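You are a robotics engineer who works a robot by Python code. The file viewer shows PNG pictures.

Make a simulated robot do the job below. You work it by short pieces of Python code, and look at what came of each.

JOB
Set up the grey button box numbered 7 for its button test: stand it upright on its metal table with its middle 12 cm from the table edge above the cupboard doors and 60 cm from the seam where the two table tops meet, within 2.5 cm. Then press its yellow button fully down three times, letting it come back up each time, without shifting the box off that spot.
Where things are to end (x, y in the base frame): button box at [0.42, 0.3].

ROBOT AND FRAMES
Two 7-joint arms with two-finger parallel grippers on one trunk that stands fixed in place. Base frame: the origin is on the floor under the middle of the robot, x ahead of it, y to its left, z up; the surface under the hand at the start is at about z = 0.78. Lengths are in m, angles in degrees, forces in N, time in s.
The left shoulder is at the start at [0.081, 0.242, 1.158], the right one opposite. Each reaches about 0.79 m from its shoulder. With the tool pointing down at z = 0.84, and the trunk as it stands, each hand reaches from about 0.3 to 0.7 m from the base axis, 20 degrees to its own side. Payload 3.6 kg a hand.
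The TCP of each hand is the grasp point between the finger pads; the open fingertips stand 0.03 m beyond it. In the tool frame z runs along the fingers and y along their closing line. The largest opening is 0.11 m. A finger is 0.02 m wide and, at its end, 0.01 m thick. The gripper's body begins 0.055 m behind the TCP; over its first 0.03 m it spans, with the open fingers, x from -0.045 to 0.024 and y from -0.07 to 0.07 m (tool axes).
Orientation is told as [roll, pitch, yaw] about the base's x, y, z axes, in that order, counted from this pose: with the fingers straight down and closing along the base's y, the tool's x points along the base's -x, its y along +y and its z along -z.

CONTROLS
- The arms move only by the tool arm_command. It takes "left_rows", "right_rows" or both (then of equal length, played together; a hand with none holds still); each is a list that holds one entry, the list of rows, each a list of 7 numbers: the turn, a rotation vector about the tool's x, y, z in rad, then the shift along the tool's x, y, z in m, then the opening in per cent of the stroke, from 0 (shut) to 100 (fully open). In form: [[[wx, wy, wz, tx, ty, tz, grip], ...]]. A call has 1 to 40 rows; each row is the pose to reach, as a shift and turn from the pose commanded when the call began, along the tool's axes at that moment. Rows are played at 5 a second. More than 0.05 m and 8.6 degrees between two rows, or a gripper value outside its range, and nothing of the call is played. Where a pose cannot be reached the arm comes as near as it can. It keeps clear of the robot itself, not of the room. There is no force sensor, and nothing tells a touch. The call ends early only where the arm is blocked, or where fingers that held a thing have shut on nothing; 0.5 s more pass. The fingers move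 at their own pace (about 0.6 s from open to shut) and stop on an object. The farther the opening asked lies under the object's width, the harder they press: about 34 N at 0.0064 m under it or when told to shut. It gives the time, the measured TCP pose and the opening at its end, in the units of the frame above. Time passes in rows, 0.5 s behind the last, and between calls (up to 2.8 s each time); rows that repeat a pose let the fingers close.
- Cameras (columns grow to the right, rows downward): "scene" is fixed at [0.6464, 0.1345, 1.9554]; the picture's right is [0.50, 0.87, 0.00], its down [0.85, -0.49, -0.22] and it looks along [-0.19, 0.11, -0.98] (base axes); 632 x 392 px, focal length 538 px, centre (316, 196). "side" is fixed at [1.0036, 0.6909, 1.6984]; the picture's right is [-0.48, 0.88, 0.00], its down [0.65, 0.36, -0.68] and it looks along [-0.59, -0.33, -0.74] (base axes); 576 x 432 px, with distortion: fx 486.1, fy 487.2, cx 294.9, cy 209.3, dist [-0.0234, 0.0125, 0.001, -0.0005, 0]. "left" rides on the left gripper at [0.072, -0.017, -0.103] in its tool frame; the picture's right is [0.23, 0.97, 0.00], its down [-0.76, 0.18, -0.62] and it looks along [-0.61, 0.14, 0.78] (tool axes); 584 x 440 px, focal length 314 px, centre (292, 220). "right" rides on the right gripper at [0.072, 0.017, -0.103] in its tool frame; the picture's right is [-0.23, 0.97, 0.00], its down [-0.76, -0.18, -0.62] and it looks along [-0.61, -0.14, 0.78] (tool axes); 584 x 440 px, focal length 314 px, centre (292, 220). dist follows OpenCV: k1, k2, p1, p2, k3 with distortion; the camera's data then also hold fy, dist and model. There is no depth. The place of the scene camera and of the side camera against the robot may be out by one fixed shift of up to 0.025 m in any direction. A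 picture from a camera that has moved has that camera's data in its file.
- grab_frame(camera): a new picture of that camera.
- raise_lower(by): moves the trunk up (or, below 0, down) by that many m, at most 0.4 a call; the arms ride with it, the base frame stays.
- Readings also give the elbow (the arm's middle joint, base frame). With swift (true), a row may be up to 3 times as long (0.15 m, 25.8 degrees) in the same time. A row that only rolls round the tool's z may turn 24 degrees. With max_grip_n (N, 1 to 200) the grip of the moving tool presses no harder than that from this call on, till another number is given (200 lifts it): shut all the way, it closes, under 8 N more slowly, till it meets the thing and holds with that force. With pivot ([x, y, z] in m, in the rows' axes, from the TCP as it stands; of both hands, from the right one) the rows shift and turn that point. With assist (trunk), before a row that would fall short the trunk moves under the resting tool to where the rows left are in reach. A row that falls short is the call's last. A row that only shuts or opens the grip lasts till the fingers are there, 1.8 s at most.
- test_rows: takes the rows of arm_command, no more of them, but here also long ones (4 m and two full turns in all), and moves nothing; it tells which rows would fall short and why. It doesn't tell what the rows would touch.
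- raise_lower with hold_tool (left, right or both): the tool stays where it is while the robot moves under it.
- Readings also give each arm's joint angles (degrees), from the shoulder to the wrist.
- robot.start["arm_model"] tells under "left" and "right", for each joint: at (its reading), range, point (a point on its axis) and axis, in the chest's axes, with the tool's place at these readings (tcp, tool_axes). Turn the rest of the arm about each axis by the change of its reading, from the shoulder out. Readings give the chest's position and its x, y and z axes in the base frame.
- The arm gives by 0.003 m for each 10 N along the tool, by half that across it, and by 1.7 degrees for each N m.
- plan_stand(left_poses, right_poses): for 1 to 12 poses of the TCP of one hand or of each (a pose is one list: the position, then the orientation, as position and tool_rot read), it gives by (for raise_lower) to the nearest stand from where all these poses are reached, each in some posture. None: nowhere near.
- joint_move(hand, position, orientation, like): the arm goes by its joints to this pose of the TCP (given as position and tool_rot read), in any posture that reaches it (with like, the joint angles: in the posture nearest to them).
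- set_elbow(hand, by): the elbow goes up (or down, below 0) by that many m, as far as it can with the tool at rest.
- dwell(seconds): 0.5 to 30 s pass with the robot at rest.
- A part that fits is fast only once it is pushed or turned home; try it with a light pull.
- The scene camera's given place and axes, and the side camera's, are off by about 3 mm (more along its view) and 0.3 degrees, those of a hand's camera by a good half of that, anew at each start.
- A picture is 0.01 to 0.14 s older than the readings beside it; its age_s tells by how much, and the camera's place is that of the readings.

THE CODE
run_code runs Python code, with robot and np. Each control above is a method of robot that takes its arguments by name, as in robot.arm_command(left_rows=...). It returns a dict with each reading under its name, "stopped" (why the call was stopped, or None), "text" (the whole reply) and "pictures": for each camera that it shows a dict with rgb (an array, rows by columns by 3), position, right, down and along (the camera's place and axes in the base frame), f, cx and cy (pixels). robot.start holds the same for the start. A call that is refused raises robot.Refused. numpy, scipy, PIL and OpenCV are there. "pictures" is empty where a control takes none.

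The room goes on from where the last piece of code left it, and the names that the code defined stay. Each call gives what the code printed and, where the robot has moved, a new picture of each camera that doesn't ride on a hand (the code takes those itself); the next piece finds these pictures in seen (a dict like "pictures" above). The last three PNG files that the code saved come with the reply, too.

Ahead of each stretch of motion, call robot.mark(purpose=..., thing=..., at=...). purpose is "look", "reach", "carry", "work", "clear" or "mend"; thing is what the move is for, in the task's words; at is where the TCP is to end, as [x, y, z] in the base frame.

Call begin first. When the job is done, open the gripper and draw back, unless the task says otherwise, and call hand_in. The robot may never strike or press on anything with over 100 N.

Request:
begin()

```text
The code runs in /workdir/runs/start0.
clock: 0.0
left_position: [0.3776, 0.4263, 1.1536]
left_tool_rot: [-0.1, 0.0, 0.0]
left_width: 0.11
left_joint angles: [14.5, 132.8, -1.2, 109.2, 161.4, -96.7, 42.7]
left_elbow: [0.0972, 0.4713, 1.3681]
right_position: [0.4494, -0.0077, 1.1326]
right_tool_rot: [0.0, 0.0, 0.0]
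right_width: 0.11
right_joint angles: [131.5, 12.3, -99.5, 90.2, -93.2, 106.9, -139.2]
right_elbow: [0.3462, -0.2817, 1.3183]
trunk travel left (down, up): [-0.274, 0.489]
chest position: [0.0632, 0.0004, 1.1616]
chest axes: [[0.9851, -0.0002, -0.1718], [0.0002, 1.0, -0.0002], [0.1718, 0.0001, 0.9851]]
at 0 s; pictures: scene, side
```

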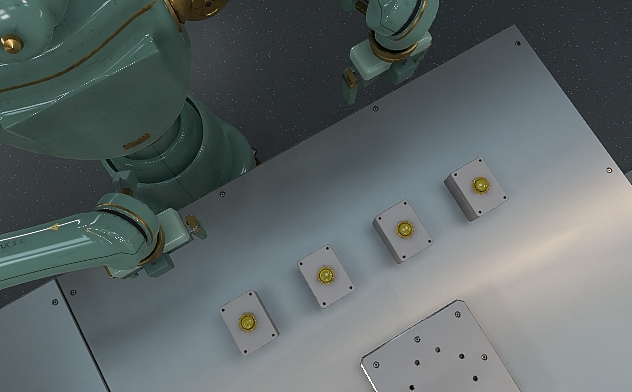

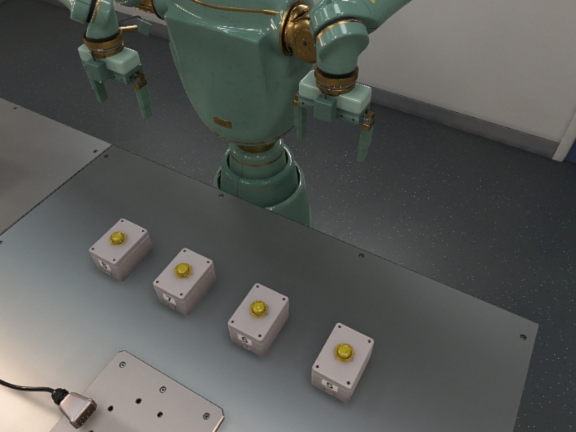

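```python
from PIL import Image
import cv2
print(robot.start.keys())
P=robot.start['pictures']
for k,v in P.items(): print(k,{a:b for a,b in v.items() if a!='rgb'})
print(robot.start['arm_model'])
def crop(img,x0,y0,x1,y1,s,name):
    Image.fromarray(img[y0:y1,x0:x1]).resize(((x1-x0)*s,(y1-y0)*s),Image.BICUBIC).save(name)
crop(P['side']['rgb'],80,200,390,415,4,'a.png')
l=robot.grab_frame(camera='left'); r=robot.grab_frame(camera='right')
Image.fromarray(l['pictures']['left']['rgb']).save('l.png');Image.fromarray(r['pictures']['right']['rgb']).save('r.png')
print(l['text'])
```

```text
dict_keys(['stopped', 'text', 'clock', 'left_position', 'left_tool_rot', 'left_width', 'left_joint angles', 'left_elbow', 'right_position', 'right_tool_rot', 'right_width', 'right_joint angles', 'right_elbow', 'trunk travel left (down, up)', 'chest position', 'chest axes', 'pictures', 'arm_model'])
scene {'position': array([0.6464, 0.1345, 1.9554]), 'right': array([0.4983, 0.867 , 0.    ]), 'down': array([ 0.8466, -0.4866, -0.2155]), 'along': array([-0.1868,  0.1074, -0.9765]), 'f': 538.5, 'cx': 316.0, 'cy': 196.0, 'age_s': 0.108}
right {'position': array([0.3761, 0.0091, 1.2352]), 'right': array([ 0.2277,  0.9738, -0.001 ]), 'down': array([ 0.7625, -0.1777,  0.6221]), 'along': array([ 0.6056, -0.1424, -0.7829]), 'f': 314.1, 'cx': 292.0, 'cy': 220.0, 'age_s': 0.125}
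left {'position': array([0.3067, 0.4103, 1.2574]), 'right': array([-2.250e-01,  9.743e-01, -9.000e-04]), 'down': array([0.7622, 0.1767, 0.6227]), 'along': array([ 0.6069,  0.1394, -0.7825]), 'f': 314.1, 'cx': 292.0, 'cy': 220.0, 'age_s': 0.128}
side {'position': array([1.0036, 0.6909, 1.6984]), 'right': array([-0.4839,  0.8751,  0.    ]), 'down': array([ 0.6453,  0.3568, -0.6755]), 'along': array([-0.5911, -0.3269, -0.7374]), 'f': 486.1, 'cx': 294.9, 'cy': 209.3, 'fy': 487.2, 'dist': array([-0.0234,  0.0125,  0.001 , -0.0005,  0.    ]), 'model': 'radial', 'age_s': 0.126}
{'left': {'at': [14.47, 132.77, -1.23, 109.22, 161.38, -96.75, 42.72], 'range': [[-66.0, 170.0], [-23.0, 147.0], [-147.0, 147.0], [2.0, 144.0], [-164.0, 164.0], [-164.0, 164.0], [-172.0, 172.0]], 'point': [[0.0194, 0.1735, 0.0002], [0.0194, 0.2415, 0.0002], [0.0035, 0.3102, 0.0618], [-0.0053, 0.4709, 0.2123], [0.0891, 0.4703, 0.2331], [0.2797, 0.4256, 0.2342], [0.2892, 0.4256, 0.18]], 'axis': [[0.0, -1.0, -0.0002], [0.9682, 0.0, 0.2503], [0.17, -0.7339, -0.6576], [0.163, 0.6791, -0.7158], [-0.9737, 0.2279, -0.0055], [-0.6648, -0.6362, 0.3916], [-0.172, -0.0001, 0.9851]], 'slides': [False, False, False, False, False, False, False], 'tcp': [0.3124, 0.4257, 0.047], 'tool_axes': [[-0.9851, 0.0001, -0.172], [0.0001, 1.0, 0.0001], [0.172, 0.0001, -0.9851]]}, 'right': {'at': [131.47, 12.25, -99.47, 90.21, -93.17, 106.89, -139.16], 'range': [[-66.0, 170.0], [-23.0, 147.0], [-147.0, 147.0], [2.0, 144.0], [-164.0, 164.0], [-164.0, 164.0], [-172.0, 172.0]], 'point': [[0.0194, -0.1739, 0.0002], [0.0194, -0.2419, 0.0001], [0.0879, -0.2618, 0.0607], [0.2555, -0.28, 0.2026], [0.3011, -0.1972, 0.2227], [0.3527, -0.0083, 0.2253], [0.3621, -0.0083, 0.1711]], 'axis': [[0.0, -1.0, -0.0002], [0.6626, 0.0001, -0.749], [0.732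, -0.2123, 0.6474], [-0.6274, 0.1606, 0.762], [0.2631, 0.9647, 0.0132], [-0.4721, 0.6553, -0.5897], [0.1716, 0.0003, -0.9852]], 'slides': [False, False, False, False, False, False, False], 'tcp': [0.3852, -0.0082, 0.0381], 'tool_axes': [[-0.9852, 0.0001, -0.1716], [0.0, 1.0, 0.0003], [0.1716, 0.0003, -0.9852]]}}
taken
at 0 s; pictures: a.png, l.png, r.png
```

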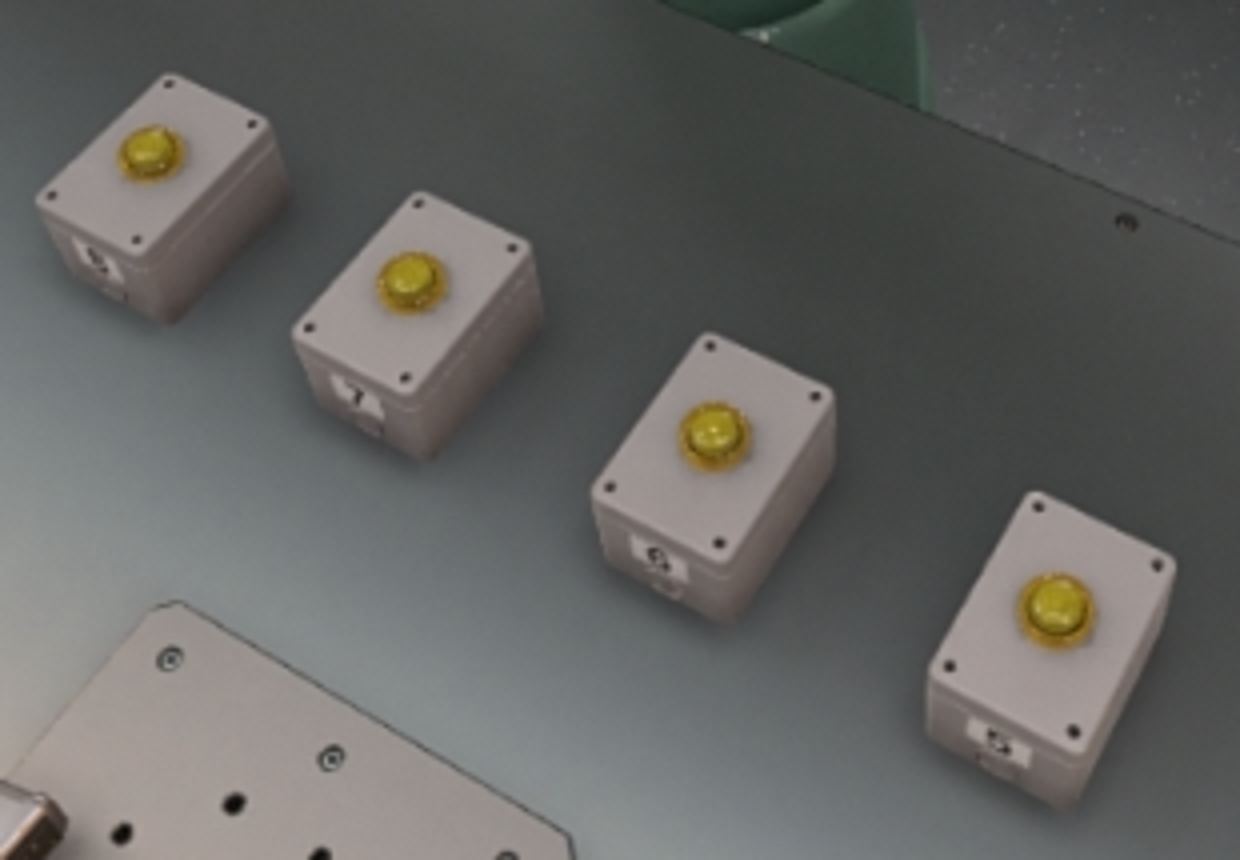

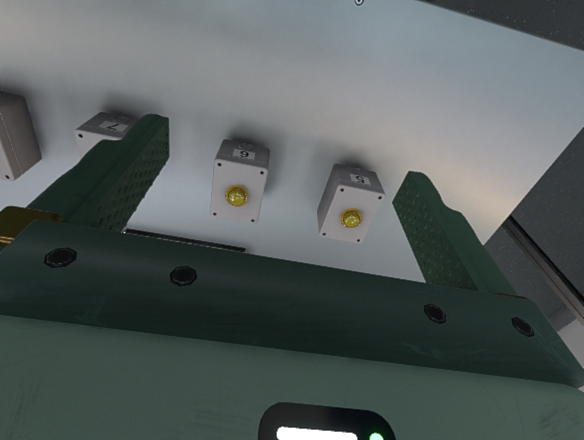

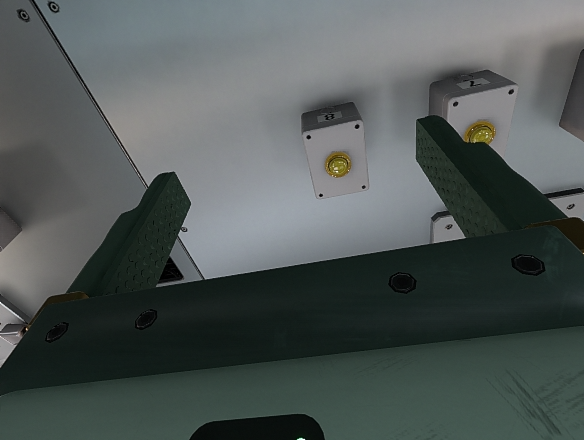

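```python
L=l['pictures']['left'];R=r['pictures']['right']
crop(P['scene']['rgb'],280,225,380,325,9,'a.png')
crop(R['rgb'],400,50,540,180,7,'r.png')
a=Image.fromarray(L['rgb'][90:260,60:400]).rotate(180).resize((340*4,170*4),Image.BICUBIC);a.save('l.png')
```

```text
at 0 s; pictures: a.png, r.png, l.png
```

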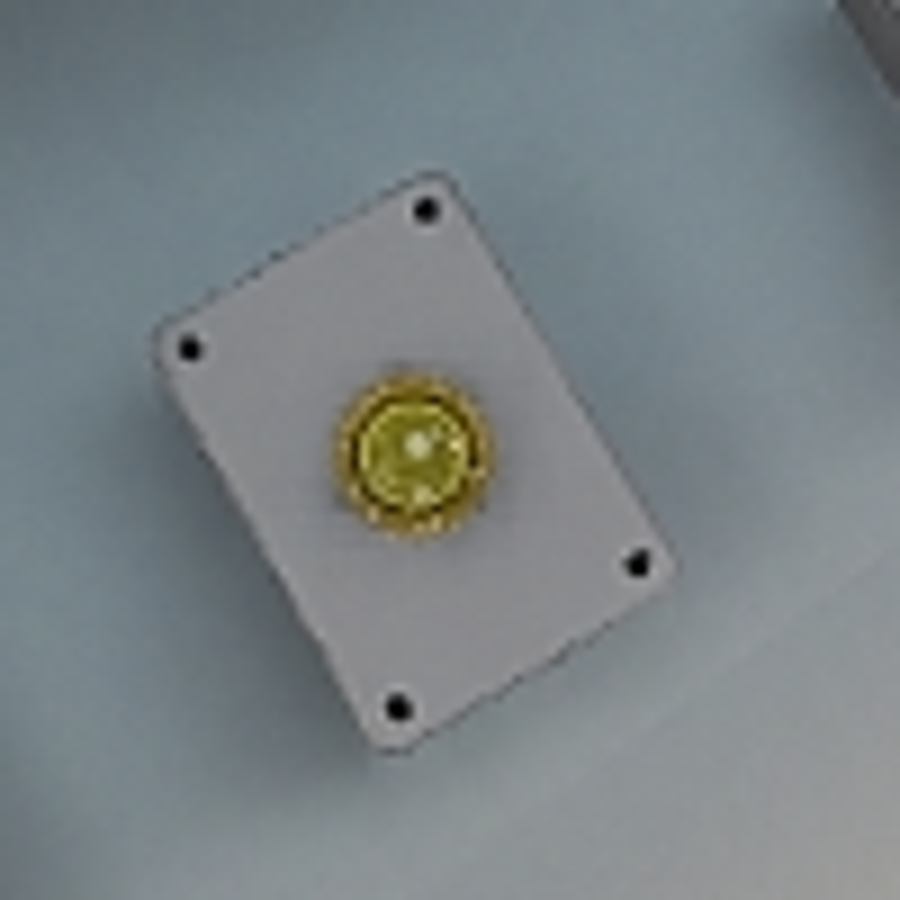

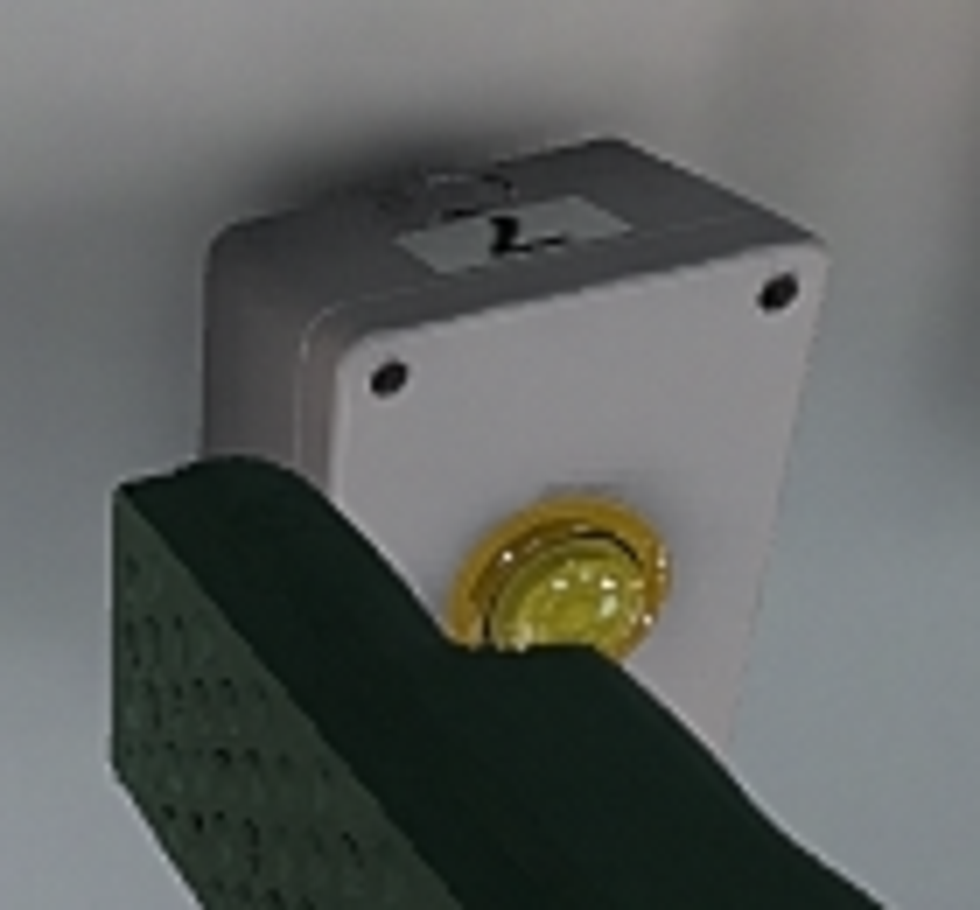

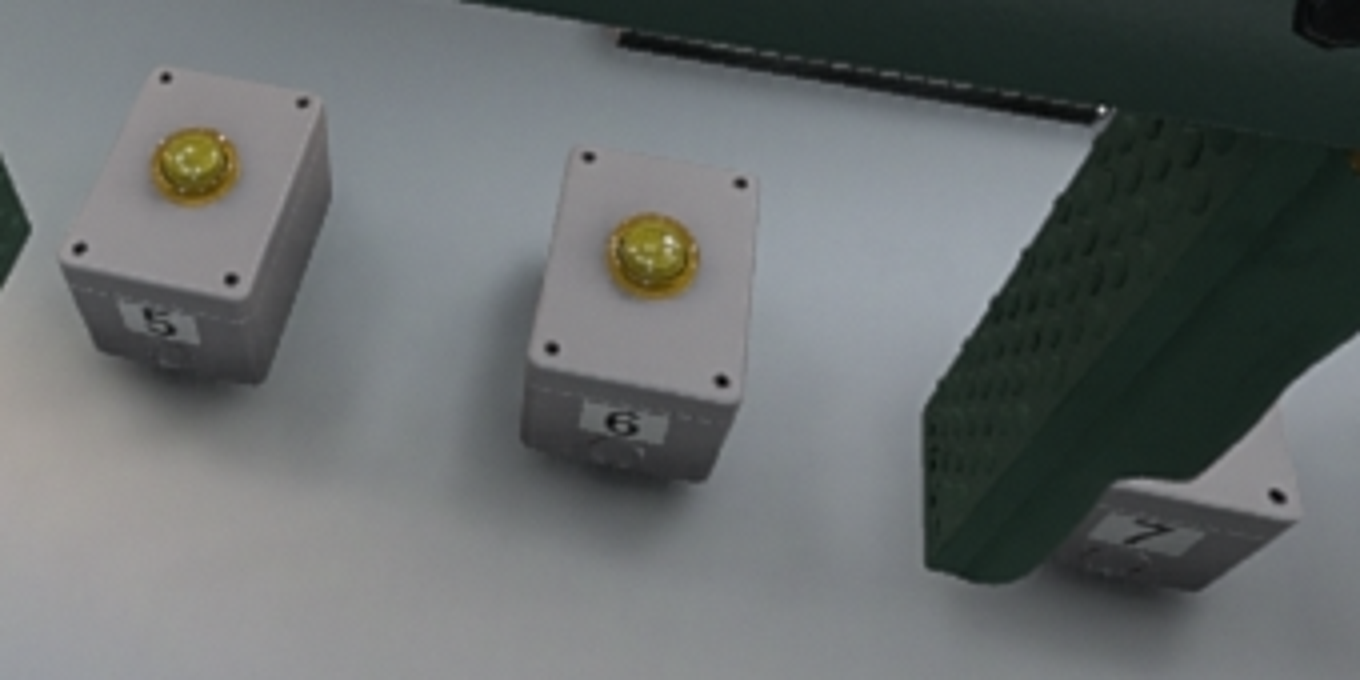

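```python
from scipy.optimize import least_squares
from scipy.spatial.transform import Rotation as Rot
def ray(c,u,v):
    if 'dist' in c:
        K=np.array([[c['f'],0,c['cx']],[0,c['fy'],c['cy']],[0,0,1]])
        x,y=cv2.undistortPoints(np.array([[[u,v]]],float),K,np.array(c['dist']))[0,0]
    else: x,y=(u-c['cx'])/c['f'],(v-c['cy'])/c['f']
    d=c['along']+x*c['right']+y*c['down'];return d/np.linalg.norm(d)
def proj(c,p,sh=np.zeros(3)):
    d=np.array(p)-c['position']-sh
    x,y=d@c['right']/(d@c['along']),d@c['down']/(d@c['along'])
    if 'dist' in c:
        k1,k2,p1,p2,k3=c['dist'];r2=x*x+y*y;k=1+k1*r2+k2*r2*r2
        x,y=x*k+2*p1*x*y+p2*(r2+2*x*x),y*k+p1*(r2+2*y*y)+2*p2*x*y
    return np.array([c['cx']+c['f']*x,c['cy']+c.get('fy',c['f'])*y])
def onz(c,u,v,z,sh=np.zeros(3)):
    d=ray(c,u,v);o=c['position']+sh;return o+d*(z-o[2])/d[2]
def dark(c,u,v,r=3):
    g=c['rgb'].astype(float).mean(2)
    for _ in range(3):
        i,j=int(round(v)),int(round(u))
        w=g[i-r:i+r+1,j-r:j+r+1];yy,xx=np.mgrid[i-r:i+r+1,j-r:j+r+1]
        m=((yy-v)**2+(xx-u)**2)<=(r-.3)**2
        t=np.percentile(w[m],70);lo=w[m].min()
        ww=np.clip((t+lo)/2+0.15*(t-lo)-w,0,None)*m
        u,v=(ww*xx).sum()/ww.sum(),(ww*yy).sum()/ww.sum()
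    return u,v
S,D=P['scene'],P['side']
cams={'S':S,'D':D,'L':L,'R':R}
def sd(x,y): return (80+x/4-.375,200+y/4-.375)
def ll(x,y): return (400-x/4-.6,260-y/4-.6)
# names: box, n(ear)/f(ar), l/r
obs={
'7nr':{'S':(300.6,263.2),'D':sd(418,203),'R':(455,103.7),'L':ll(1277,496)},
'7nl':{'S':(326.9,247.8),'D':sd(512,247),'R':(510.5,91.2)},
'7fr':{'S':(323.8,303.1),'D':sd(308,327)},
'7fl':{'S':(350.4,287.2),'D':sd(405,377)},
'6nr':{'S':(380,217),'D':sd(710,345),'L':ll(722,381)},
'6nl':{'S':(406,202),'D':sd(815,396),'L':ll(552,348)},
'6fr':{'S':(403,257),'D':sd(609,486),'L':ll(741,183)},
'6fl':{'S':(430,241),'D':sd(720,542),'L':ll(588,157)},
'5nr':{'S':(455,175),'D':sd(1038,506),'L':ll(231,279)},
'5nl':{'S':(481,160),'D':sd(1157,565),'L':ll(79,248)},
'5fr':{'S':(479,213),'D':sd(949,666),'L':ll(303,103)},
'5fl':{'S':(505,197),'D':sd(1073,731),'L':ll(166,77)},
'8nr':{'S':(223,309),'D':sd(168,83),'R':(308,136)},
'8nl':{'S':(250,294),'D':sd(252,124),'R':(357,126)},
'8fr':{'S':(246,351),'D':sd(51,195),'R':(320,195)},
'8fl':{'S':(273,335),'D':sd(136,240),'R':(364,186)},
}
for k,o in obs.items():
    for c in o:
        n=dark(cams[c],*o[c]); 
        if np.hypot(n[0]-o[c][0],n[1]-o[c][1])>1.5: print('moved',k,c,o[c],n)
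        o[c]=n
keys=list(obs)
def adj(c,x):
    c=dict(c);Rm=Rot.from_rotvec(x[3:6]).as_matrix()
    for a in('right','down','along'):c[a]=Rm@c[a]
    c['position']=c['position']+x[:3];return c
def unpack(x):
    sh=x[:3];cs={}
    for i,n in enumerate('SDLR'):
        y=x[3+6*i:9+6*i].copy()
        if n in 'SD': y[:3]+=sh
        cs[n]=adj(cams[n],y)
    return cs,x[27:].reshape(-1,3)
def res(x,off):
    cs,pts=unpack(x);r=[]
    for k,p in zip(keys,pts):
        for c,uv in obs[k].items(): r+=list((proj(cs[c],p)-np.array(uv)-off)/0.3)
    r+=list(x[:3]/0.015)
    for i,n in enumerate('SDLR'):
        f=1 if n in 'SD' else .55
        r+=list(x[3+6*i:6+6*i]/(.003*f))+list(x[6+6*i:9+6*i]/np.radians(.3*f))
    return np.array(r)
x0=np.r_[np.zeros(27),np.array([onz(S,*obs[k]['S'],.85) for k in keys]).ravel()]
for off in (0,0.5):
    s=least_squares(res,x0,args=(off,));cs,pts=unpack(s.x)
    print(off,s.cost,s.x[:3].round(4),s.x[3:27].reshape(4,6).round(4))
    for b in range(4): print(keys[4*b][0],pts[4*b:4*b+4].mean(0).round(4))
for k,p in zip(keys,pts):print(k,p.round(4))
```

```text
moved 6nl S (406, 202) (np.float64(404.61402651223335), np.float64(202.6943761124246))
moved 5fr S (479, 213) (np.float64(479.5022399025195), np.float64(211.50761566856613))
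0 6.039243876702124 [-0.0036  0.0059 -0.0044] [[ 0.0011  0.0014 -0.      0.0028 -0.0032 -0.0091]
 [-0.0013 -0.0012 -0.0001  0.0005  0.0026 -0.0009]
 [-0.0004  0.0008  0.0003  0.0008  0.      0.0016]
 [ 0.0005 -0.0009 -0.0003 -0.0017 -0.0002  0.0008]]
7 [0.5896 0.201  0.8513]
6 [0.5907 0.3891 0.8512]
5 [0.5926 0.576  0.8509]
8 [0.5906 0.0206 0.8521]
0.5 5.551255405371027 [-0.0037  0.0063 -0.0032] [[ 0.001   0.0014 -0.0001  0.0028 -0.0028 -0.0086]
 [-0.0011 -0.0012 -0.      0.0001  0.0024 -0.0002]
 [-0.0003  0.0008  0.0002  0.0009 -0.      0.0014]
 [ 0.0003 -0.0009 -0.0002 -0.0015 -0.0001  0.0008]]
7 [0.5902 0.2017 0.8515]
6 [0.5913 0.39   0.8516]
5 [0.5931 0.5769 0.8515]
8 [0.5912 0.0212 0.8523]
7nr [0.5439 0.1705 0.8513]
7nl [0.5439 0.2326 0.8516]
7fr [0.6365 0.1705 0.8513]
7fl [0.6365 0.2331 0.8517]
6nr [0.5451 0.3587 0.8517]
6nl [0.5446 0.4209 0.8516]
6fr [0.638  0.3589 0.8514]
6fl [0.6375 0.4213 0.8516]
5nr [0.5466 0.5461 0.8515]
5nl [0.547  0.6085 0.8514]
5fr [0.6391 0.5453 0.8514]
5fl [0.6396 0.6076 0.8516]
8nr [ 0.5446 -0.0099  0.8539]
8nl [0.5451 0.0523 0.8519]
8fr [ 0.6376 -0.0099  0.8518]
8fl [0.6376 0.0523 0.8515]
at 0 s; pictures: none, as the robot has not moved
```

```python
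Sc,Dc,Lc,Rc=[cs[n] for n in 'SDLR']
def tri(*o):
    A=np.zeros((3,3));b=np.zeros(3)
    for c,u,v in o:
        d=ray(c,u,v);M=np.eye(3)-np.outer(d,d);A+=M;b+=M@c['position']
    return np.linalg.solve(A,b)
def dk(c,u,v):
    return (c,u+.5,v+.5)
# table screws
for a,b in [((222,194),(221,196)),((375.5,108.5),(361,255)),((517.5,43),(523,336.5)),((73,292),(106,155.5))]:
    print('screw',tri(dk(Sc,*a),dk(Dc,*b)).round(4))
for uv in [(56,279),(200,197),(400,86),(513,24)]: print('edge',onz(Sc,*uv,.78).round(4))
for uv in [(56,279),(108,391)]: print('seam',onz(Sc,*uv,.78).round(4))
for uv in [(111,145),(538,324),(0,233)]: print('side',onz(Dc,*uv,.78).round(4))
def ov(c,x0,y0,x1,y1,s,lines,name):
    im=np.array(Image.fromarray(c['rgb'][y0:y1,x0:x1]).resize(((x1-x0)*s,(y1-y0)*s),Image.BICUBIC))
    for ln,col in lines:
        q=np.array([(proj(c,p)-[x0,y0])*s for p in ln]).round().astype(np.int32)
        cv2.polylines(im,[q],False,col,1)
    Image.fromarray(im).save(name)
def rect(x,y,z,a,b): return [(x-a,y-b,z),(x+a,y-b,z),(x+a,y+b,z),(x-a,y+b,z),(x-a,y-b,z)]
def circ(x,y,z,r): return [(x+r*np.cos(t),y+r*np.sin(t),z) for t in np.linspace(0,2*np.pi,40)]
def boxl(x,y): return [(rect(x,y,.8515,.054,.039),(255,0,0)),(rect(x,y,.78,.054,.039),(0,255,0)),(circ(x,y,.8515,.019),(255,0,0)),(circ(x,y,.866,.0125),(0,0,255))]
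ov(Dc,300,315,390,410,10,boxl(.5931,.5769),'a.png')
ov(Lc,305,155,395,250,10,boxl(.5931,.5769),'l.png')
ov(Dc,140,235,230,325,10,boxl(.5902,.2017),'r.png')
```

```text
screw [0.3149 0.0985 0.779 ]
screw [0.3173 0.499  0.7836]
screw [0.347  0.8773 0.7824]
screw [ 0.3443 -0.2771  0.7832]
edge [ 0.2991 -0.299   0.78  ]
edge [0.2954 0.0523 0.78  ]
edge [0.2961 0.5785 0.78  ]
edge [0.2981 0.8982 0.78  ]
seam [ 0.2991 -0.299   0.78  ]
seam [ 0.5623 -0.3019  0.78  ]
side [ 0.2989 -0.3032  0.78  ]
side [0.2998 0.8985 0.78  ]
side [ 0.6821 -0.307   0.78  ]
at 0 s; pictures: a.png, l.png, r.png
```

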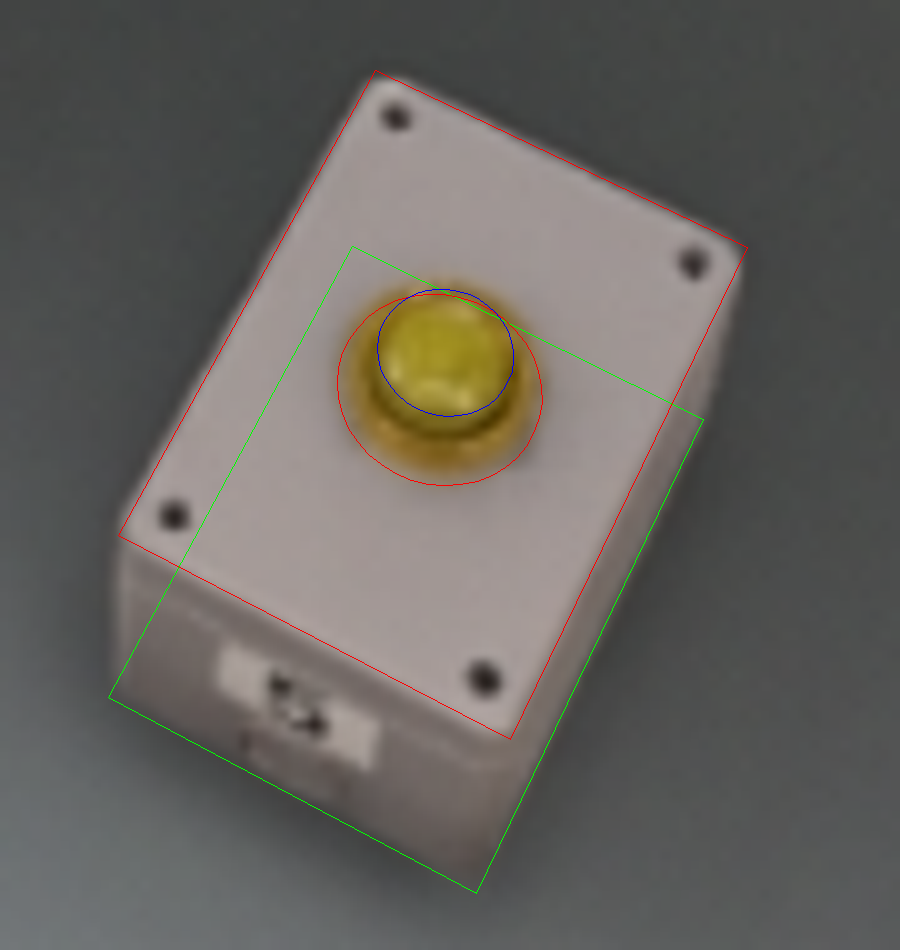

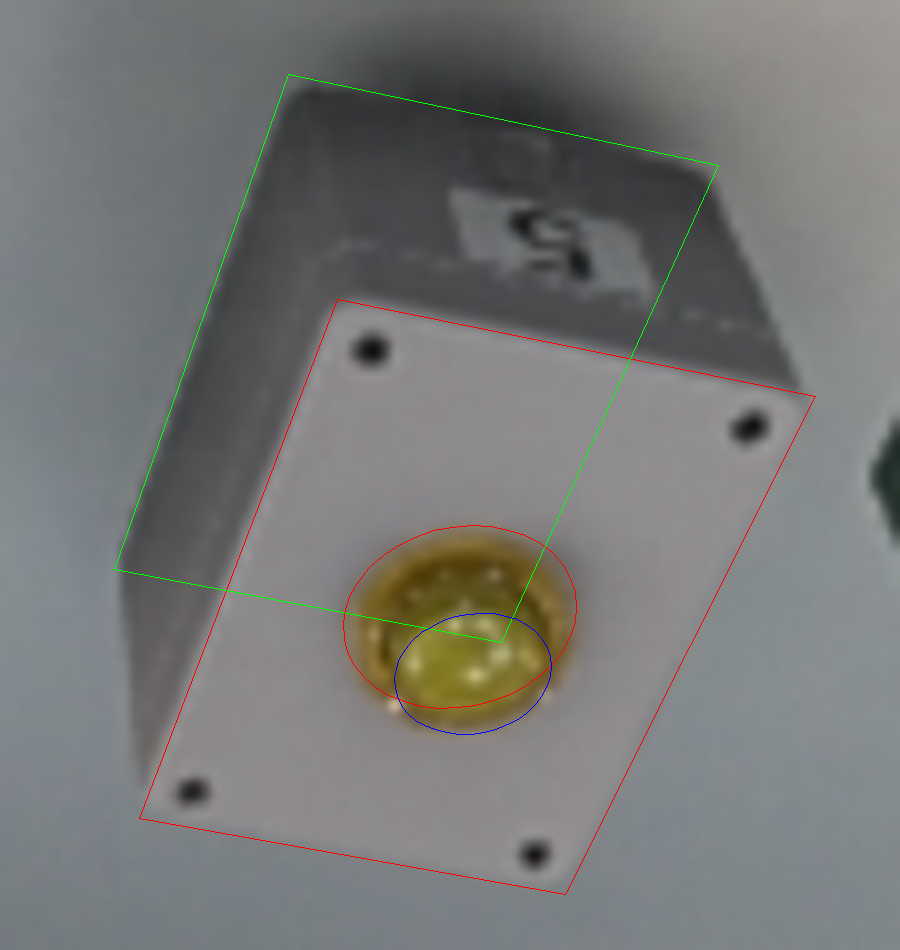

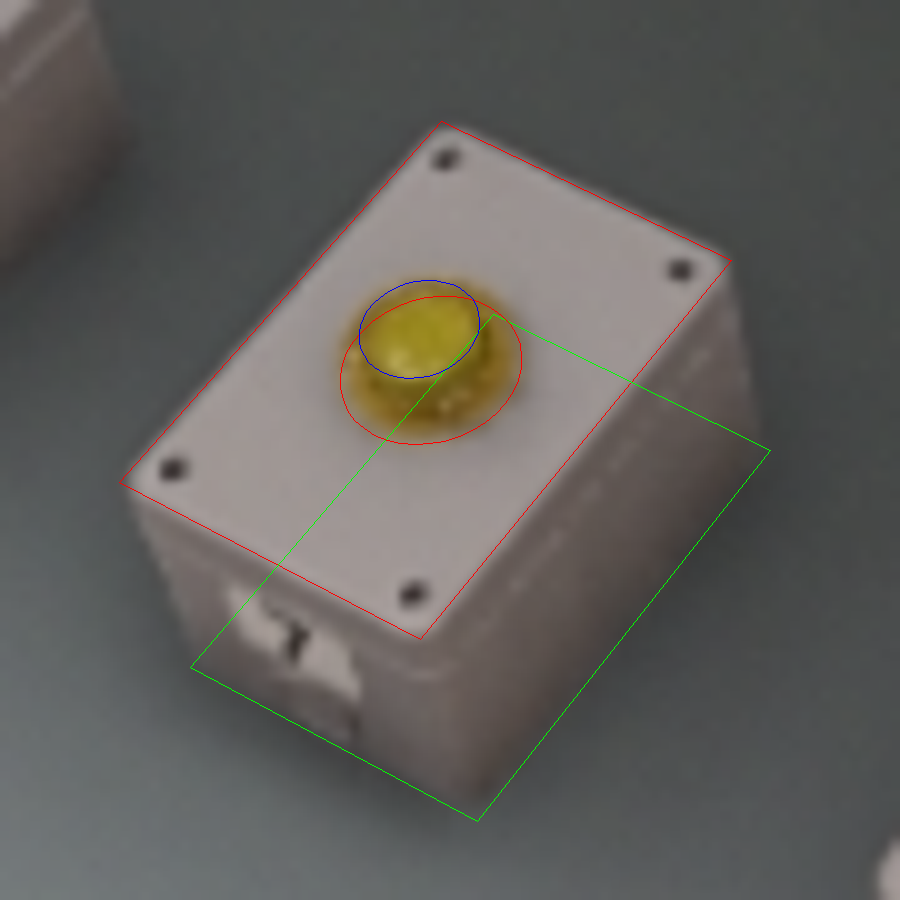

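```python
R0=np.diag([-1.,1,-1])
def RM(rpy): return Rot.from_euler('xyz',rpy,degrees=True).as_matrix()@R0
cur={'p':np.array(robot.start['left_position']),'R':RM([0,0,0])}
def mkrows(ps,gs,Rs=None):
    rows=[]
    for i,(p,g) in enumerate(zip(ps,gs)):
        Rt=cur['R'] if Rs is None else Rs[i]
        rows.append([float(a) for a in list(Rot.from_matrix(cur['R'].T@Rt).as_rotvec())+list(cur['R'].T@(np.array(p)-cur['p']))+[g]])
    return [rows]
from math import comb
def bez(ctrl,n):
    c=np.array(ctrl,float);m=len(c)-1;t=np.linspace(0,1,400)
    q=sum(comb(m,i)*((1-t)**(m-i)*t**i)[:,None]*c[i] for i in range(m+1))
    s=np.r_[0,np.cumsum(np.linalg.norm(np.diff(q,axis=0),axis=1))]
    u=np.arange(1,n+1)/n;u=(3*u**2-2*u**3)*s[-1]
    return np.array([np.interp(u,s,q[:,k]) for k in range(3)]).T
def go(ps,gs,Rs=None,**kw):
    if np.isscalar(gs): gs=[gs]*len(ps)
    o=robot.arm_command(left_rows=mkrows(ps,gs,Rs),**kw)
    cur['p']=np.array(ps[-1],float)
    if Rs is not None: cur['R']=Rs[-1]
    print(o['stopped'],o['clock'],'cmd',cur['p'].round(4),'at',o['left_position'],o['left_tool_rot'],o['left_width'],o['left_joint angles'])
    return o
path1=bez([cur['p'],[.52,.275,1.10],[.59,.2015,1.03],[.59,.2015,.925]],14)
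print(np.linalg.norm(np.diff(path1,axis=0),axis=1).max())
allp=list(path1)+[[.59,.2015,.88],[.59,.2015,.835],[.59,.2015,.87],[.5,.22,.875],[.42,.3,.87],[.42,.3,.835],[.42,.3,.92],[.42,.3,1.0]]
print(robot.test_rows(left_rows=mkrows(allp,[100]*len(allp)))['text'])
```

```text
0.04393813628713245
left hand would fall short: row 11, 12, 13, 14, 15, 16, 17, 18 (row 11: joint 1, 2 at its end (1 is at the shoulder); short by 0.017 m and 0.0 degrees; another posture of the arm reaches the last pose; with assist the robot looks for a place from which the rows are in reach)
at 0 s; pictures: scene, side
```

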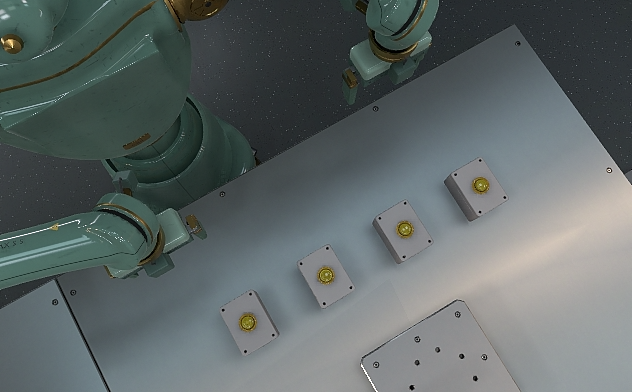

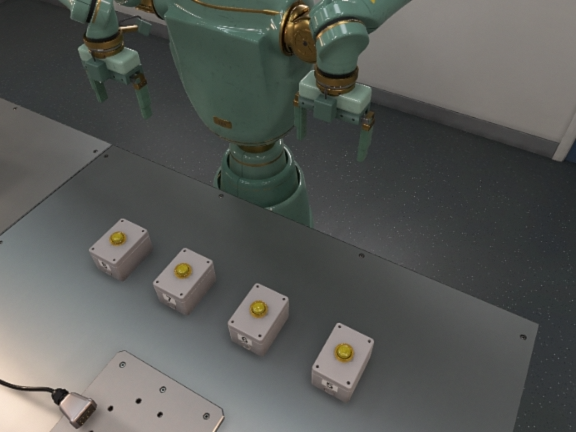

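```python
AM=robot.start['arm_model']['left']
CP=np.array(robot.start['chest position']);CA=np.array(robot.start['chest axes']).T
def fk(q,full=False):
    Rm=np.eye(3);t=np.zeros(3);js=[]
    for i in range(7):
        a=np.array(AM['axis'][i]);a/=np.linalg.norm(a);p=np.array(AM['point'][i])
        js.append(CP+CA@(Rm@p+t))
        Ri=Rot.from_rotvec(a*np.radians(q[i]-AM['at'][i])).as_matrix()
        t=t+Rm@(p-Ri@p);Rm=Rm@Ri
    p=CP+CA@(Rm@np.array(AM['tcp'])+t);T=CA@Rm@np.array(AM['tool_axes']).T
    return (p,T,js) if full else (p,T)
q0=np.array(AM['at']);print(fk(q0,True))
lo,hi=np.array(AM['range']).T
def ik(p,T,qi,w=1e-5):
    def f(q):
        a,b=fk(q);return np.r_[a-p,0.3*Rot.from_matrix(T.T@b).as_rotvec(),w*(q-qi)]
    s=least_squares(f,np.clip(qi,lo+1,hi-1),bounds=(lo,hi));return s.x,np.linalg.norm(s.fun[:6])
rng=np.random.default_rng(0);sol=[]
pre=np.array([.59,.2015,.94])
for i in range(60):
    q,e=ik(pre,RM([0,0,0]),q0 if i==0 else rng.uniform(lo,hi))
    if e<1e-3: sol.append(q)
sol.sort(key=lambda q:np.linalg.norm(q-q0))
for q in sol[:30]: print(q.round(),round(np.linalg.norm(q-q0)),fk(q,True)[2][3].round(2))
print(robot.plan_stand(left_poses=[[.59,.2015,.94,0,0,0],[.59,.2015,.835,0,0,0],[.42,.3,.835,0,0,0],[.42,.3,.95,0,0,0]])['text'])
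print(robot.plan_stand(right_poses=[[.59,.2015,.94,0,0,0],[.59,.2015,.835,0,0,0],[.42,.3,.835,0,0,0],[.42,.3,.95,0,0,0]])['text'])
```

```text
(array([0.37910498, 0.42604222, 1.15414424]), array([[-9.9997159e-01,  3.1569000e-04,  1.9704000e-04],
       [ 2.7982000e-04,  9.9999999e-01, -3.2910000e-05],
       [-1.9704000e-04, -1.1867000e-04, -9.9997163e-01]]), [array([0.08238   , 0.17389614, 1.1584294 ]), array([0.0823936 , 0.24189614, 1.1584158 ]), array([0.07732713, 0.31060548, 1.22181584]), array([0.09454629, 0.47132229, 1.37155309]), array([0.19111305, 0.47070549, 1.37582537]), array([0.37905315, 0.42596748, 1.34417284]), array([0.37910004, 0.42596016, 1.28914832])])
[  79.   27.  -59.   76.  114. -132.   89.] 159 [0.36 0.36 1.07]
[  77.   26.  -55.   76.  114. -136.   90.] 159 [0.36 0.36 1.06]
[  83.   29.  -67.   76.  116. -125.   86.] 160 [0.36 0.37 1.09]
[  86.   30.  -71.   76.  117. -121.   84.] 161 [0.36 0.37 1.1 ]
[  72.   22.  -44.   76.  113. -147.   95.] 162 [0.35 0.34 1.04]
[  88.   31.  -75.   76.  117. -118.   83.] 162 [0.36 0.38 1.11]
[  68.   19.  -37.   76.  114. -157.  100.] 166 [0.35 0.32 1.02]
[  67.   16.  -33.   76.  116. -164.  104.] 170 [0.35 0.32 1.01]
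[  99.   31.  -95.   76.  123. -103.   76.] 173 [0.36 0.38 1.15]
[ 101.   31.  -97.   76.  124. -101.   75.] 175 [0.36 0.38 1.16]
[ 102.   31. -100.   76.  125.  -99.   74.] 177 [0.36 0.38 1.17]
[ 120.   24. -132.   76.  140.  -76.   60.] 206 [0.37 0.35 1.24]
[ 70.  20. -40.  76. 164. 153. 148.] 304 [0.35 0.33 1.03]
[ 67.  16. -33.  76. 147. 164. 135.] 308 [0.35 0.32 1.01]
[ 67.  16. -33.  76. 147. 164. 135.] 308 [0.35 0.32 1.01]
[ 126.   16. -147.   76.  -63.   66. -166.] 411 [0.37 0.31 1.27]
[ 125.   18. -144.   76.  -68.   68. -165.] 412 [0.37 0.32 1.27]
[ 115.   27. -123.   76.  -93.   82. -163.] 420 [0.37 0.36 1.22]
[ 113.   28. -118.   76.  -97.   86. -163.] 422 [0.37 0.37 1.21]
[ 101.   31.  -97.   76. -119.  101. -167.] 436 [0.36 0.38 1.16]
[  79.   27.  -59.   76. -162.  132.  172.] 440 [0.36 0.36 1.07]
[  78.   27.  -58.   76. -164.  133.  171.] 441 [0.36 0.36 1.07]
[  78.   27.  -58.   76. -164.  133.  171.] 441 [0.36 0.36 1.07]
[  78.   27.  -58.   76. -164.  133.  171.] 441 [0.36 0.36 1.07]
[  78.   27.  -58.   76. -164.  133.  171.] 441 [0.36 0.36 1.07]
by: -0.1
by: None
at 0 s; pictures: scene, side
```

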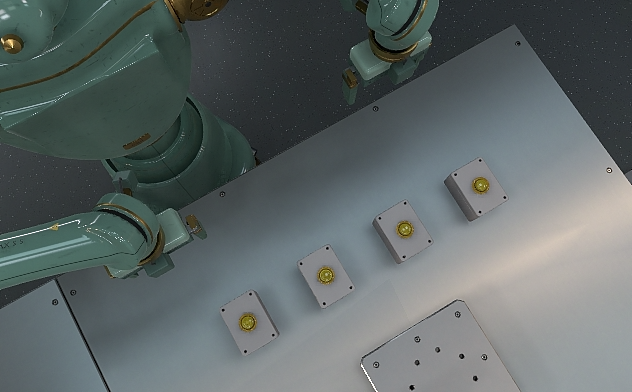

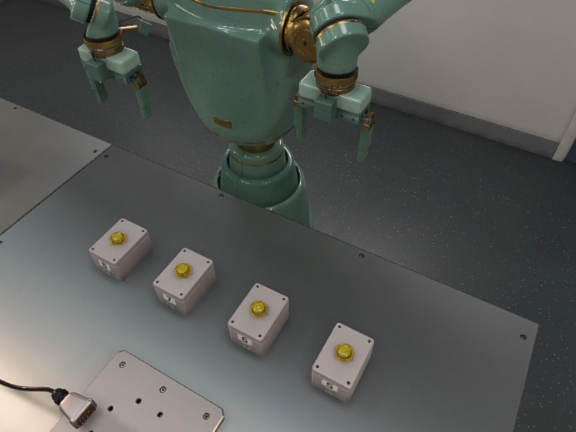

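```python
qa=np.array([95,31,-87,76,121,-108,78.])
for p in [[.59,.2015,.94],[.59,.2015,.835],[.42,.3,.835],[.42,.3,.89],[.42,.3,.95]]:
    q,e=ik(np.array(p),RM([0,0,0]),qa)
    print(p,q.round(),round(e,4),fk(q,True)[2][3].round(2),robot.plan_stand(left_poses=[p+[0,0,0]])['text'])
for t in np.linspace(0,1,11):
    p,T,js=fk(q0+(qa-q0)*t,True);print(round(t,1),p.round(3),Rot.from_matrix(T@R0).as_euler('xyz',degrees=True).round(),js[3].round(2))
for name,pp in {'down first':bez([cur['p'],[.40,.40,.95],[.59,.2015,1.0],[.59,.2015,.925]],16),'straight':bez([cur['p'],[.59,.2015,.925]],14),'low':bez([cur['p'],[.38,.42,.93],[.5,.28,.94],[.59,.2015,.925]],18)}.items():
    allp=list(pp)+[[.59,.2015,.88],[.59,.2015,.835],[.59,.2015,.87],[.5,.22,.875],[.42,.3,.87],[.42,.3,.835],[.42,.3,.92],[.42,.3,1.0]]
    print(name,robot.test_rows(left_rows=mkrows(allp,[100]*len(allp)))['text'])
```

```text
[0.59, 0.2015, 0.94] [  95.   32.  -87.   76.  121. -108.   79.] 0.0 [0.36 0.38 1.14] by: -0.1
[0.59, 0.2015, 0.835] [ 84.  29. -88.  69. 108. -95.  70.] 0.0 [0.36 0.37 1.08] by: -0.1
[0.42, 0.3, 0.835] [ 80.  64. -92. 116. 100. -91.  81.] 0.0 [0.24 0.51 1.1 ] by: 0.0
[0.42, 0.3, 0.89] [ 87.  66. -90. 120. 110. -99.  85.] 0.0 [0.23 0.52 1.12] by: 0.0
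[0.42, 0.3, 0.95] [  96.   67.  -89.  122.  122. -108.   89.] 0.0 [0.23 0.52 1.15] by: 0.0
0.0 [0.379 0.426 1.154] [-0. -0. -0.] [0.09 0.47 1.37]
0.1 [0.375 0.47  1.131] [-7. -3.  9.] [0.07 0.51 1.32]
0.2 [0.378 0.497 1.093] [-13.  -2.  16.] [0.07 0.53 1.27]
0.3 [0.389 0.502 1.046] [-19.   0.  20.] [0.08 0.55 1.22]
0.4 [0.411 0.487 1.   ] [-23.   3.  21.] [0.1  0.55 1.17]
0.5 [0.441 0.453 0.96 ] [-25.   6.  20.] [0.14 0.55 1.13]
0.6 [0.474 0.406 0.932] [-25.   8.  16.] [0.19 0.53 1.1 ]
0.7 [0.507 0.351 0.916] [-23.   9.  12.] [0.24 0.5  1.09]
0.8 [0.537 0.294 0.913] [-18.   8.   8.] [0.29 0.47 1.09]
0.9 [0.564 0.24  0.922] [-10.   5.   3.] [0.33 0.43 1.11]
1.0 [0.588 0.192 0.941] [-1.  0. -1.] [0.36 0.38 1.14]
down first left hand would fall short: row 14, 15, 16, 17, 18, 19, 20 (row 14: joint 1, 2 at its end (1 is at the shoulder); short by 0.021 m and 0.0 degrees; another posture of the arm reaches the last pose; with assist the robot looks for a place from which the rows are in reach)
straight left hand would fall short: row 12, 13, 14, 15, 16, 17, 18 (row 12: joint 1, 2 at its end (1 is at the shoulder); short by 0.01 m and 0.0 degrees; another posture of the arm reaches the last pose; with assist the robot looks for a place from which the rows are in reach)
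low left hand would fall short: row 16, 17, 18, 19, 20, 21, 22 (row 16: joint 1, 2 at its end (1 is at the shoulder); short by 0.016 m and 0.0 degrees; another posture of the arm reaches the last pose; with assist the robot looks for a place from which the rows are in reach)
at 0 s; pictures: scene, side
```

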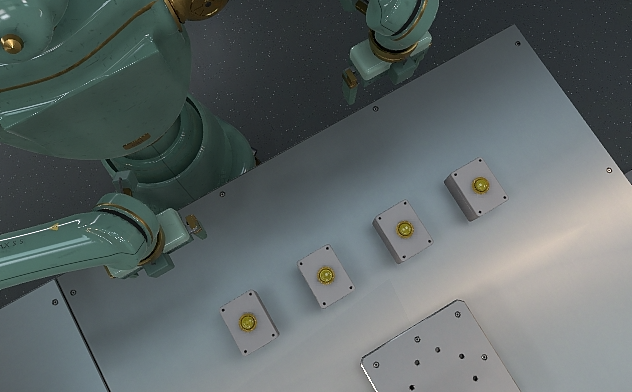

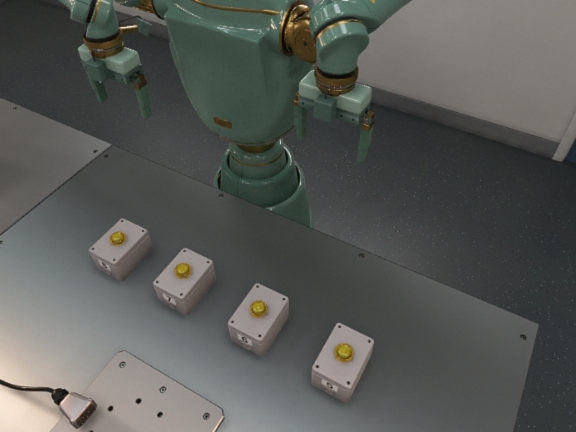

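```python
for p in [[.59,.2015,.835],[.59,.2015,.97],[.59,.2015,1.02],[.55,.25,1.0],[.52,.28,1.0],[.59,.3,.95],[.5,.2,.95]]:
    print(p,robot.plan_stand(left_poses=[p+[0,0,0]])['text'],'|',robot.test_rows(left_rows=mkrows([p],[100]))['text'])
```

```text
[0.59, 0.2015, 0.835] by: -0.1 | left hand would fall short: row 1 (row 1: joint 1, 2 at its end (1 is at the shoulder); short by 0.07 m and 0.0 degrees; another posture of the arm reaches the last pose; with assist the robot looks for a place from which the rows are in reach)
[0.59, 0.2015, 0.97] by: -0.1 | left hand would fall short: row 1 (row 1: joint 1, 2 at its end (1 is at the shoulder); short by 0.021 m and 0.0 degrees; another posture of the arm reaches the last pose; with assist the robot looks for a place from which the rows are in reach)
[0.59, 0.2015, 1.02] by: -0.1 | left hand would fall short: row 1 (row 1: joint 1, 2 at its end (1 is at the shoulder); short by 0.014 m and 0.0 degrees; another posture of the arm reaches the last pose; with assist the robot looks for a place from which the rows are in reach)
[0.55, 0.25, 1.0] by: 0.0 | every row is in reach
[0.52, 0.28, 1.0] by: 0.0 | every row is in reach
[0.59, 0.3, 0.95] by: -0.1 | every row is in reach
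[0.5, 0.2, 0.95] by: 0.0 | every row is in reach
at 0 s; pictures: scene, side
```

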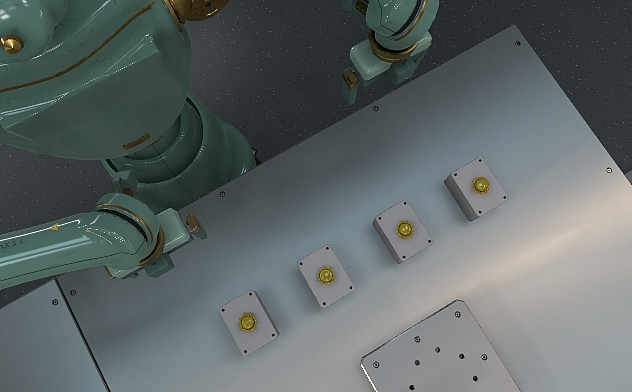

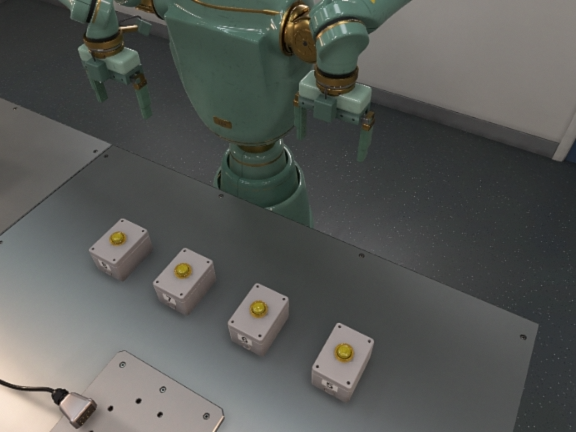

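```python
pre=np.array([.585,.205,.985])
qa,e=ik(pre,RM([0,0,0]),np.array([95,31,-80,76,124,-115,82.]));print(qa.round(),e)
low=9
for t in np.linspace(0,1,21):
    p,T=fk(q0+(qa-q0)*t);low=min(low,min((p+T@[0,s*.065,.03])[2] for s in(-1,1)))
print('lowest tip',low)
assert low>.89
robot.mark(purpose='reach',thing='grey button box numbered 7',at=[.59,.2015,.835])
o=robot.joint_move(hand='left',position=pre.tolist(),orientation=[0,0,0],like=qa.round(1).tolist())
print(o['text']);cur['p']=pre.copy()
L2=robot.grab_frame(camera='left')['pictures']['left']
ov(L2,0,0,584,440,2,boxl(.5902,.2017),'l.png')
```

```text
[  97.   33.  -82.   78.  126. -118.   84.] 1.9648990470446923e-07
lowest tip 0.8957405105306766
clock: 3.3
left_position: [0.586, 0.2043, 0.9842]
left_tool_rot: [-0.1, 0.0, -0.1]
left_width: 0.11
left_joint angles: [97.2, 32.5, -82.5, 77.3, 125.9, -117.4, 83.7]
left_elbow: [0.3608, 0.3839, 1.1504]
right_position: [0.4492, -0.008, 1.1326]
right_tool_rot: [0.0, 0.1, 0.0]
right_width: 0.11
right_joint angles: [131.4, 12.3, -99.5, 90.2, -93.2, 106.9, -139.2]
right_elbow: [0.3462, -0.2817, 1.3183]
trunk travel left (down, up): [-0.274, 0.489]
chest position: [0.0631, 0.0003, 1.162]
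chest axes: [[0.9852, 0.0, -0.1714], [0.0, 1.0, -0.0001], [0.1714, 0.0001, 0.9852]]
at 3 s; pictures: scene, side, l.png
```

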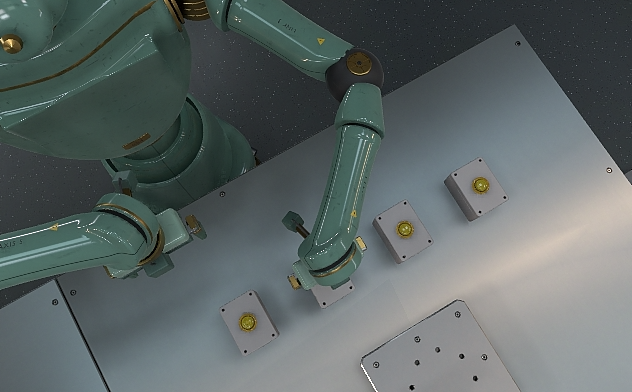

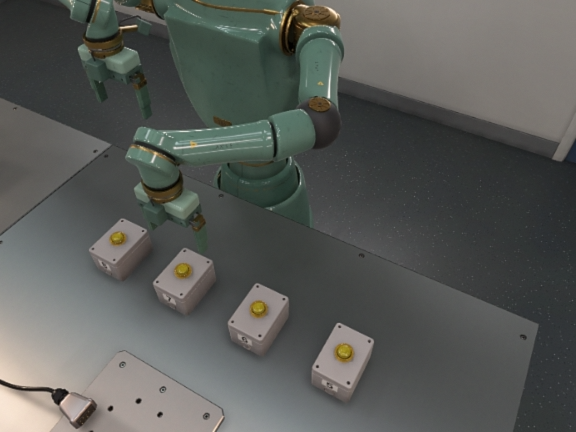

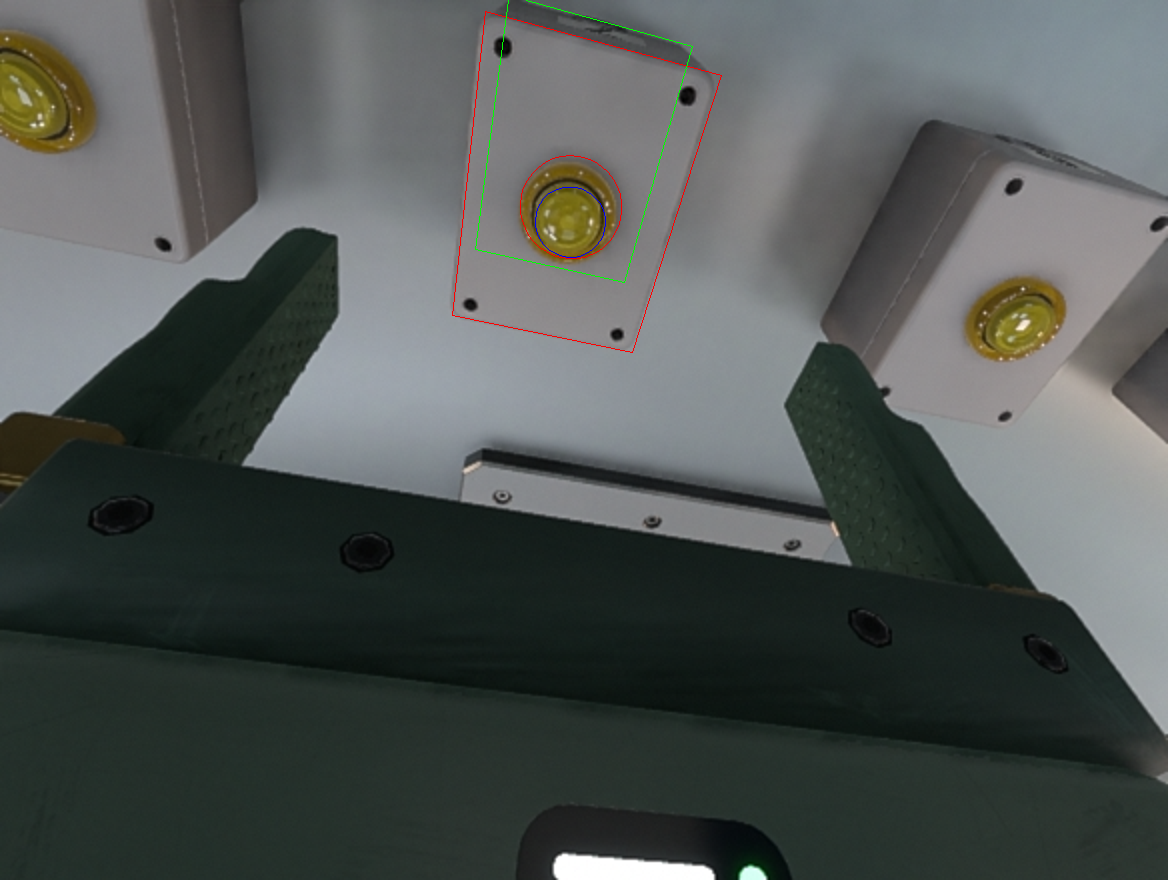

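```python
def boxfit(c,uvs,r=6,x0=(.59,.2015,.8515,0)):
    uv=[np.array(dark(c,u,v,r))+.5 for u,v in uvs]
    m=np.array([[-1,-1],[-1,1],[1,-1],[1,1]])*[.0464,.0312]
    def f(x):
        Rz=Rot.from_euler('z',x[3]).as_matrix()
        return np.concatenate([proj(c,x[:3]+Rz@[a,b,0])-w for (a,b),w in zip(m,uv)])
    s=least_squares(f,np.array(x0));return s.x.round(4),s.fun.round(2)
print(boxfit(L2,[(251,23),(343,47),(235,152),(308,167)]))
G=np.array([.5905,.2015,.833]);T=np.array([.42,.30,.833])
down=bez([cur['p'],[G[0],G[1],.93],[G[0],G[1],.9],G],7)
carry=bez([G,G+[0,0,.06],[.50,.20,.885],[.44,.26,.885],T+[0,0,.06],T],14)
print(carry.round(3))
allp=list(down)+list(carry)+[T+[0,0,.09]]
print(robot.test_rows(left_rows=mkrows(allp,[100]*len(allp)))['text'])
```

```text
(array([0.5909, 0.2008, 0.8518, 0.0019]), array([-0.04,  0.14,  0.12, -0.11,  0.  , -0.08, -0.1 ,  0.04]))
[[0.59  0.201 0.837]
 [0.588 0.202 0.847]
 [0.579 0.202 0.86 ]
 [0.563 0.205 0.872]
 [0.54  0.211 0.879]
 [0.516 0.22  0.882]
 [0.492 0.232 0.884]
 [0.469 0.248 0.884]
 [0.449 0.264 0.881]
 [0.433 0.281 0.875]
 [0.424 0.294 0.862]
 [0.421 0.299 0.847]
 [0.42  0.3   0.837]
 [0.42  0.3   0.833]]
every row is in reach
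at 3 s; pictures: scene, side
```

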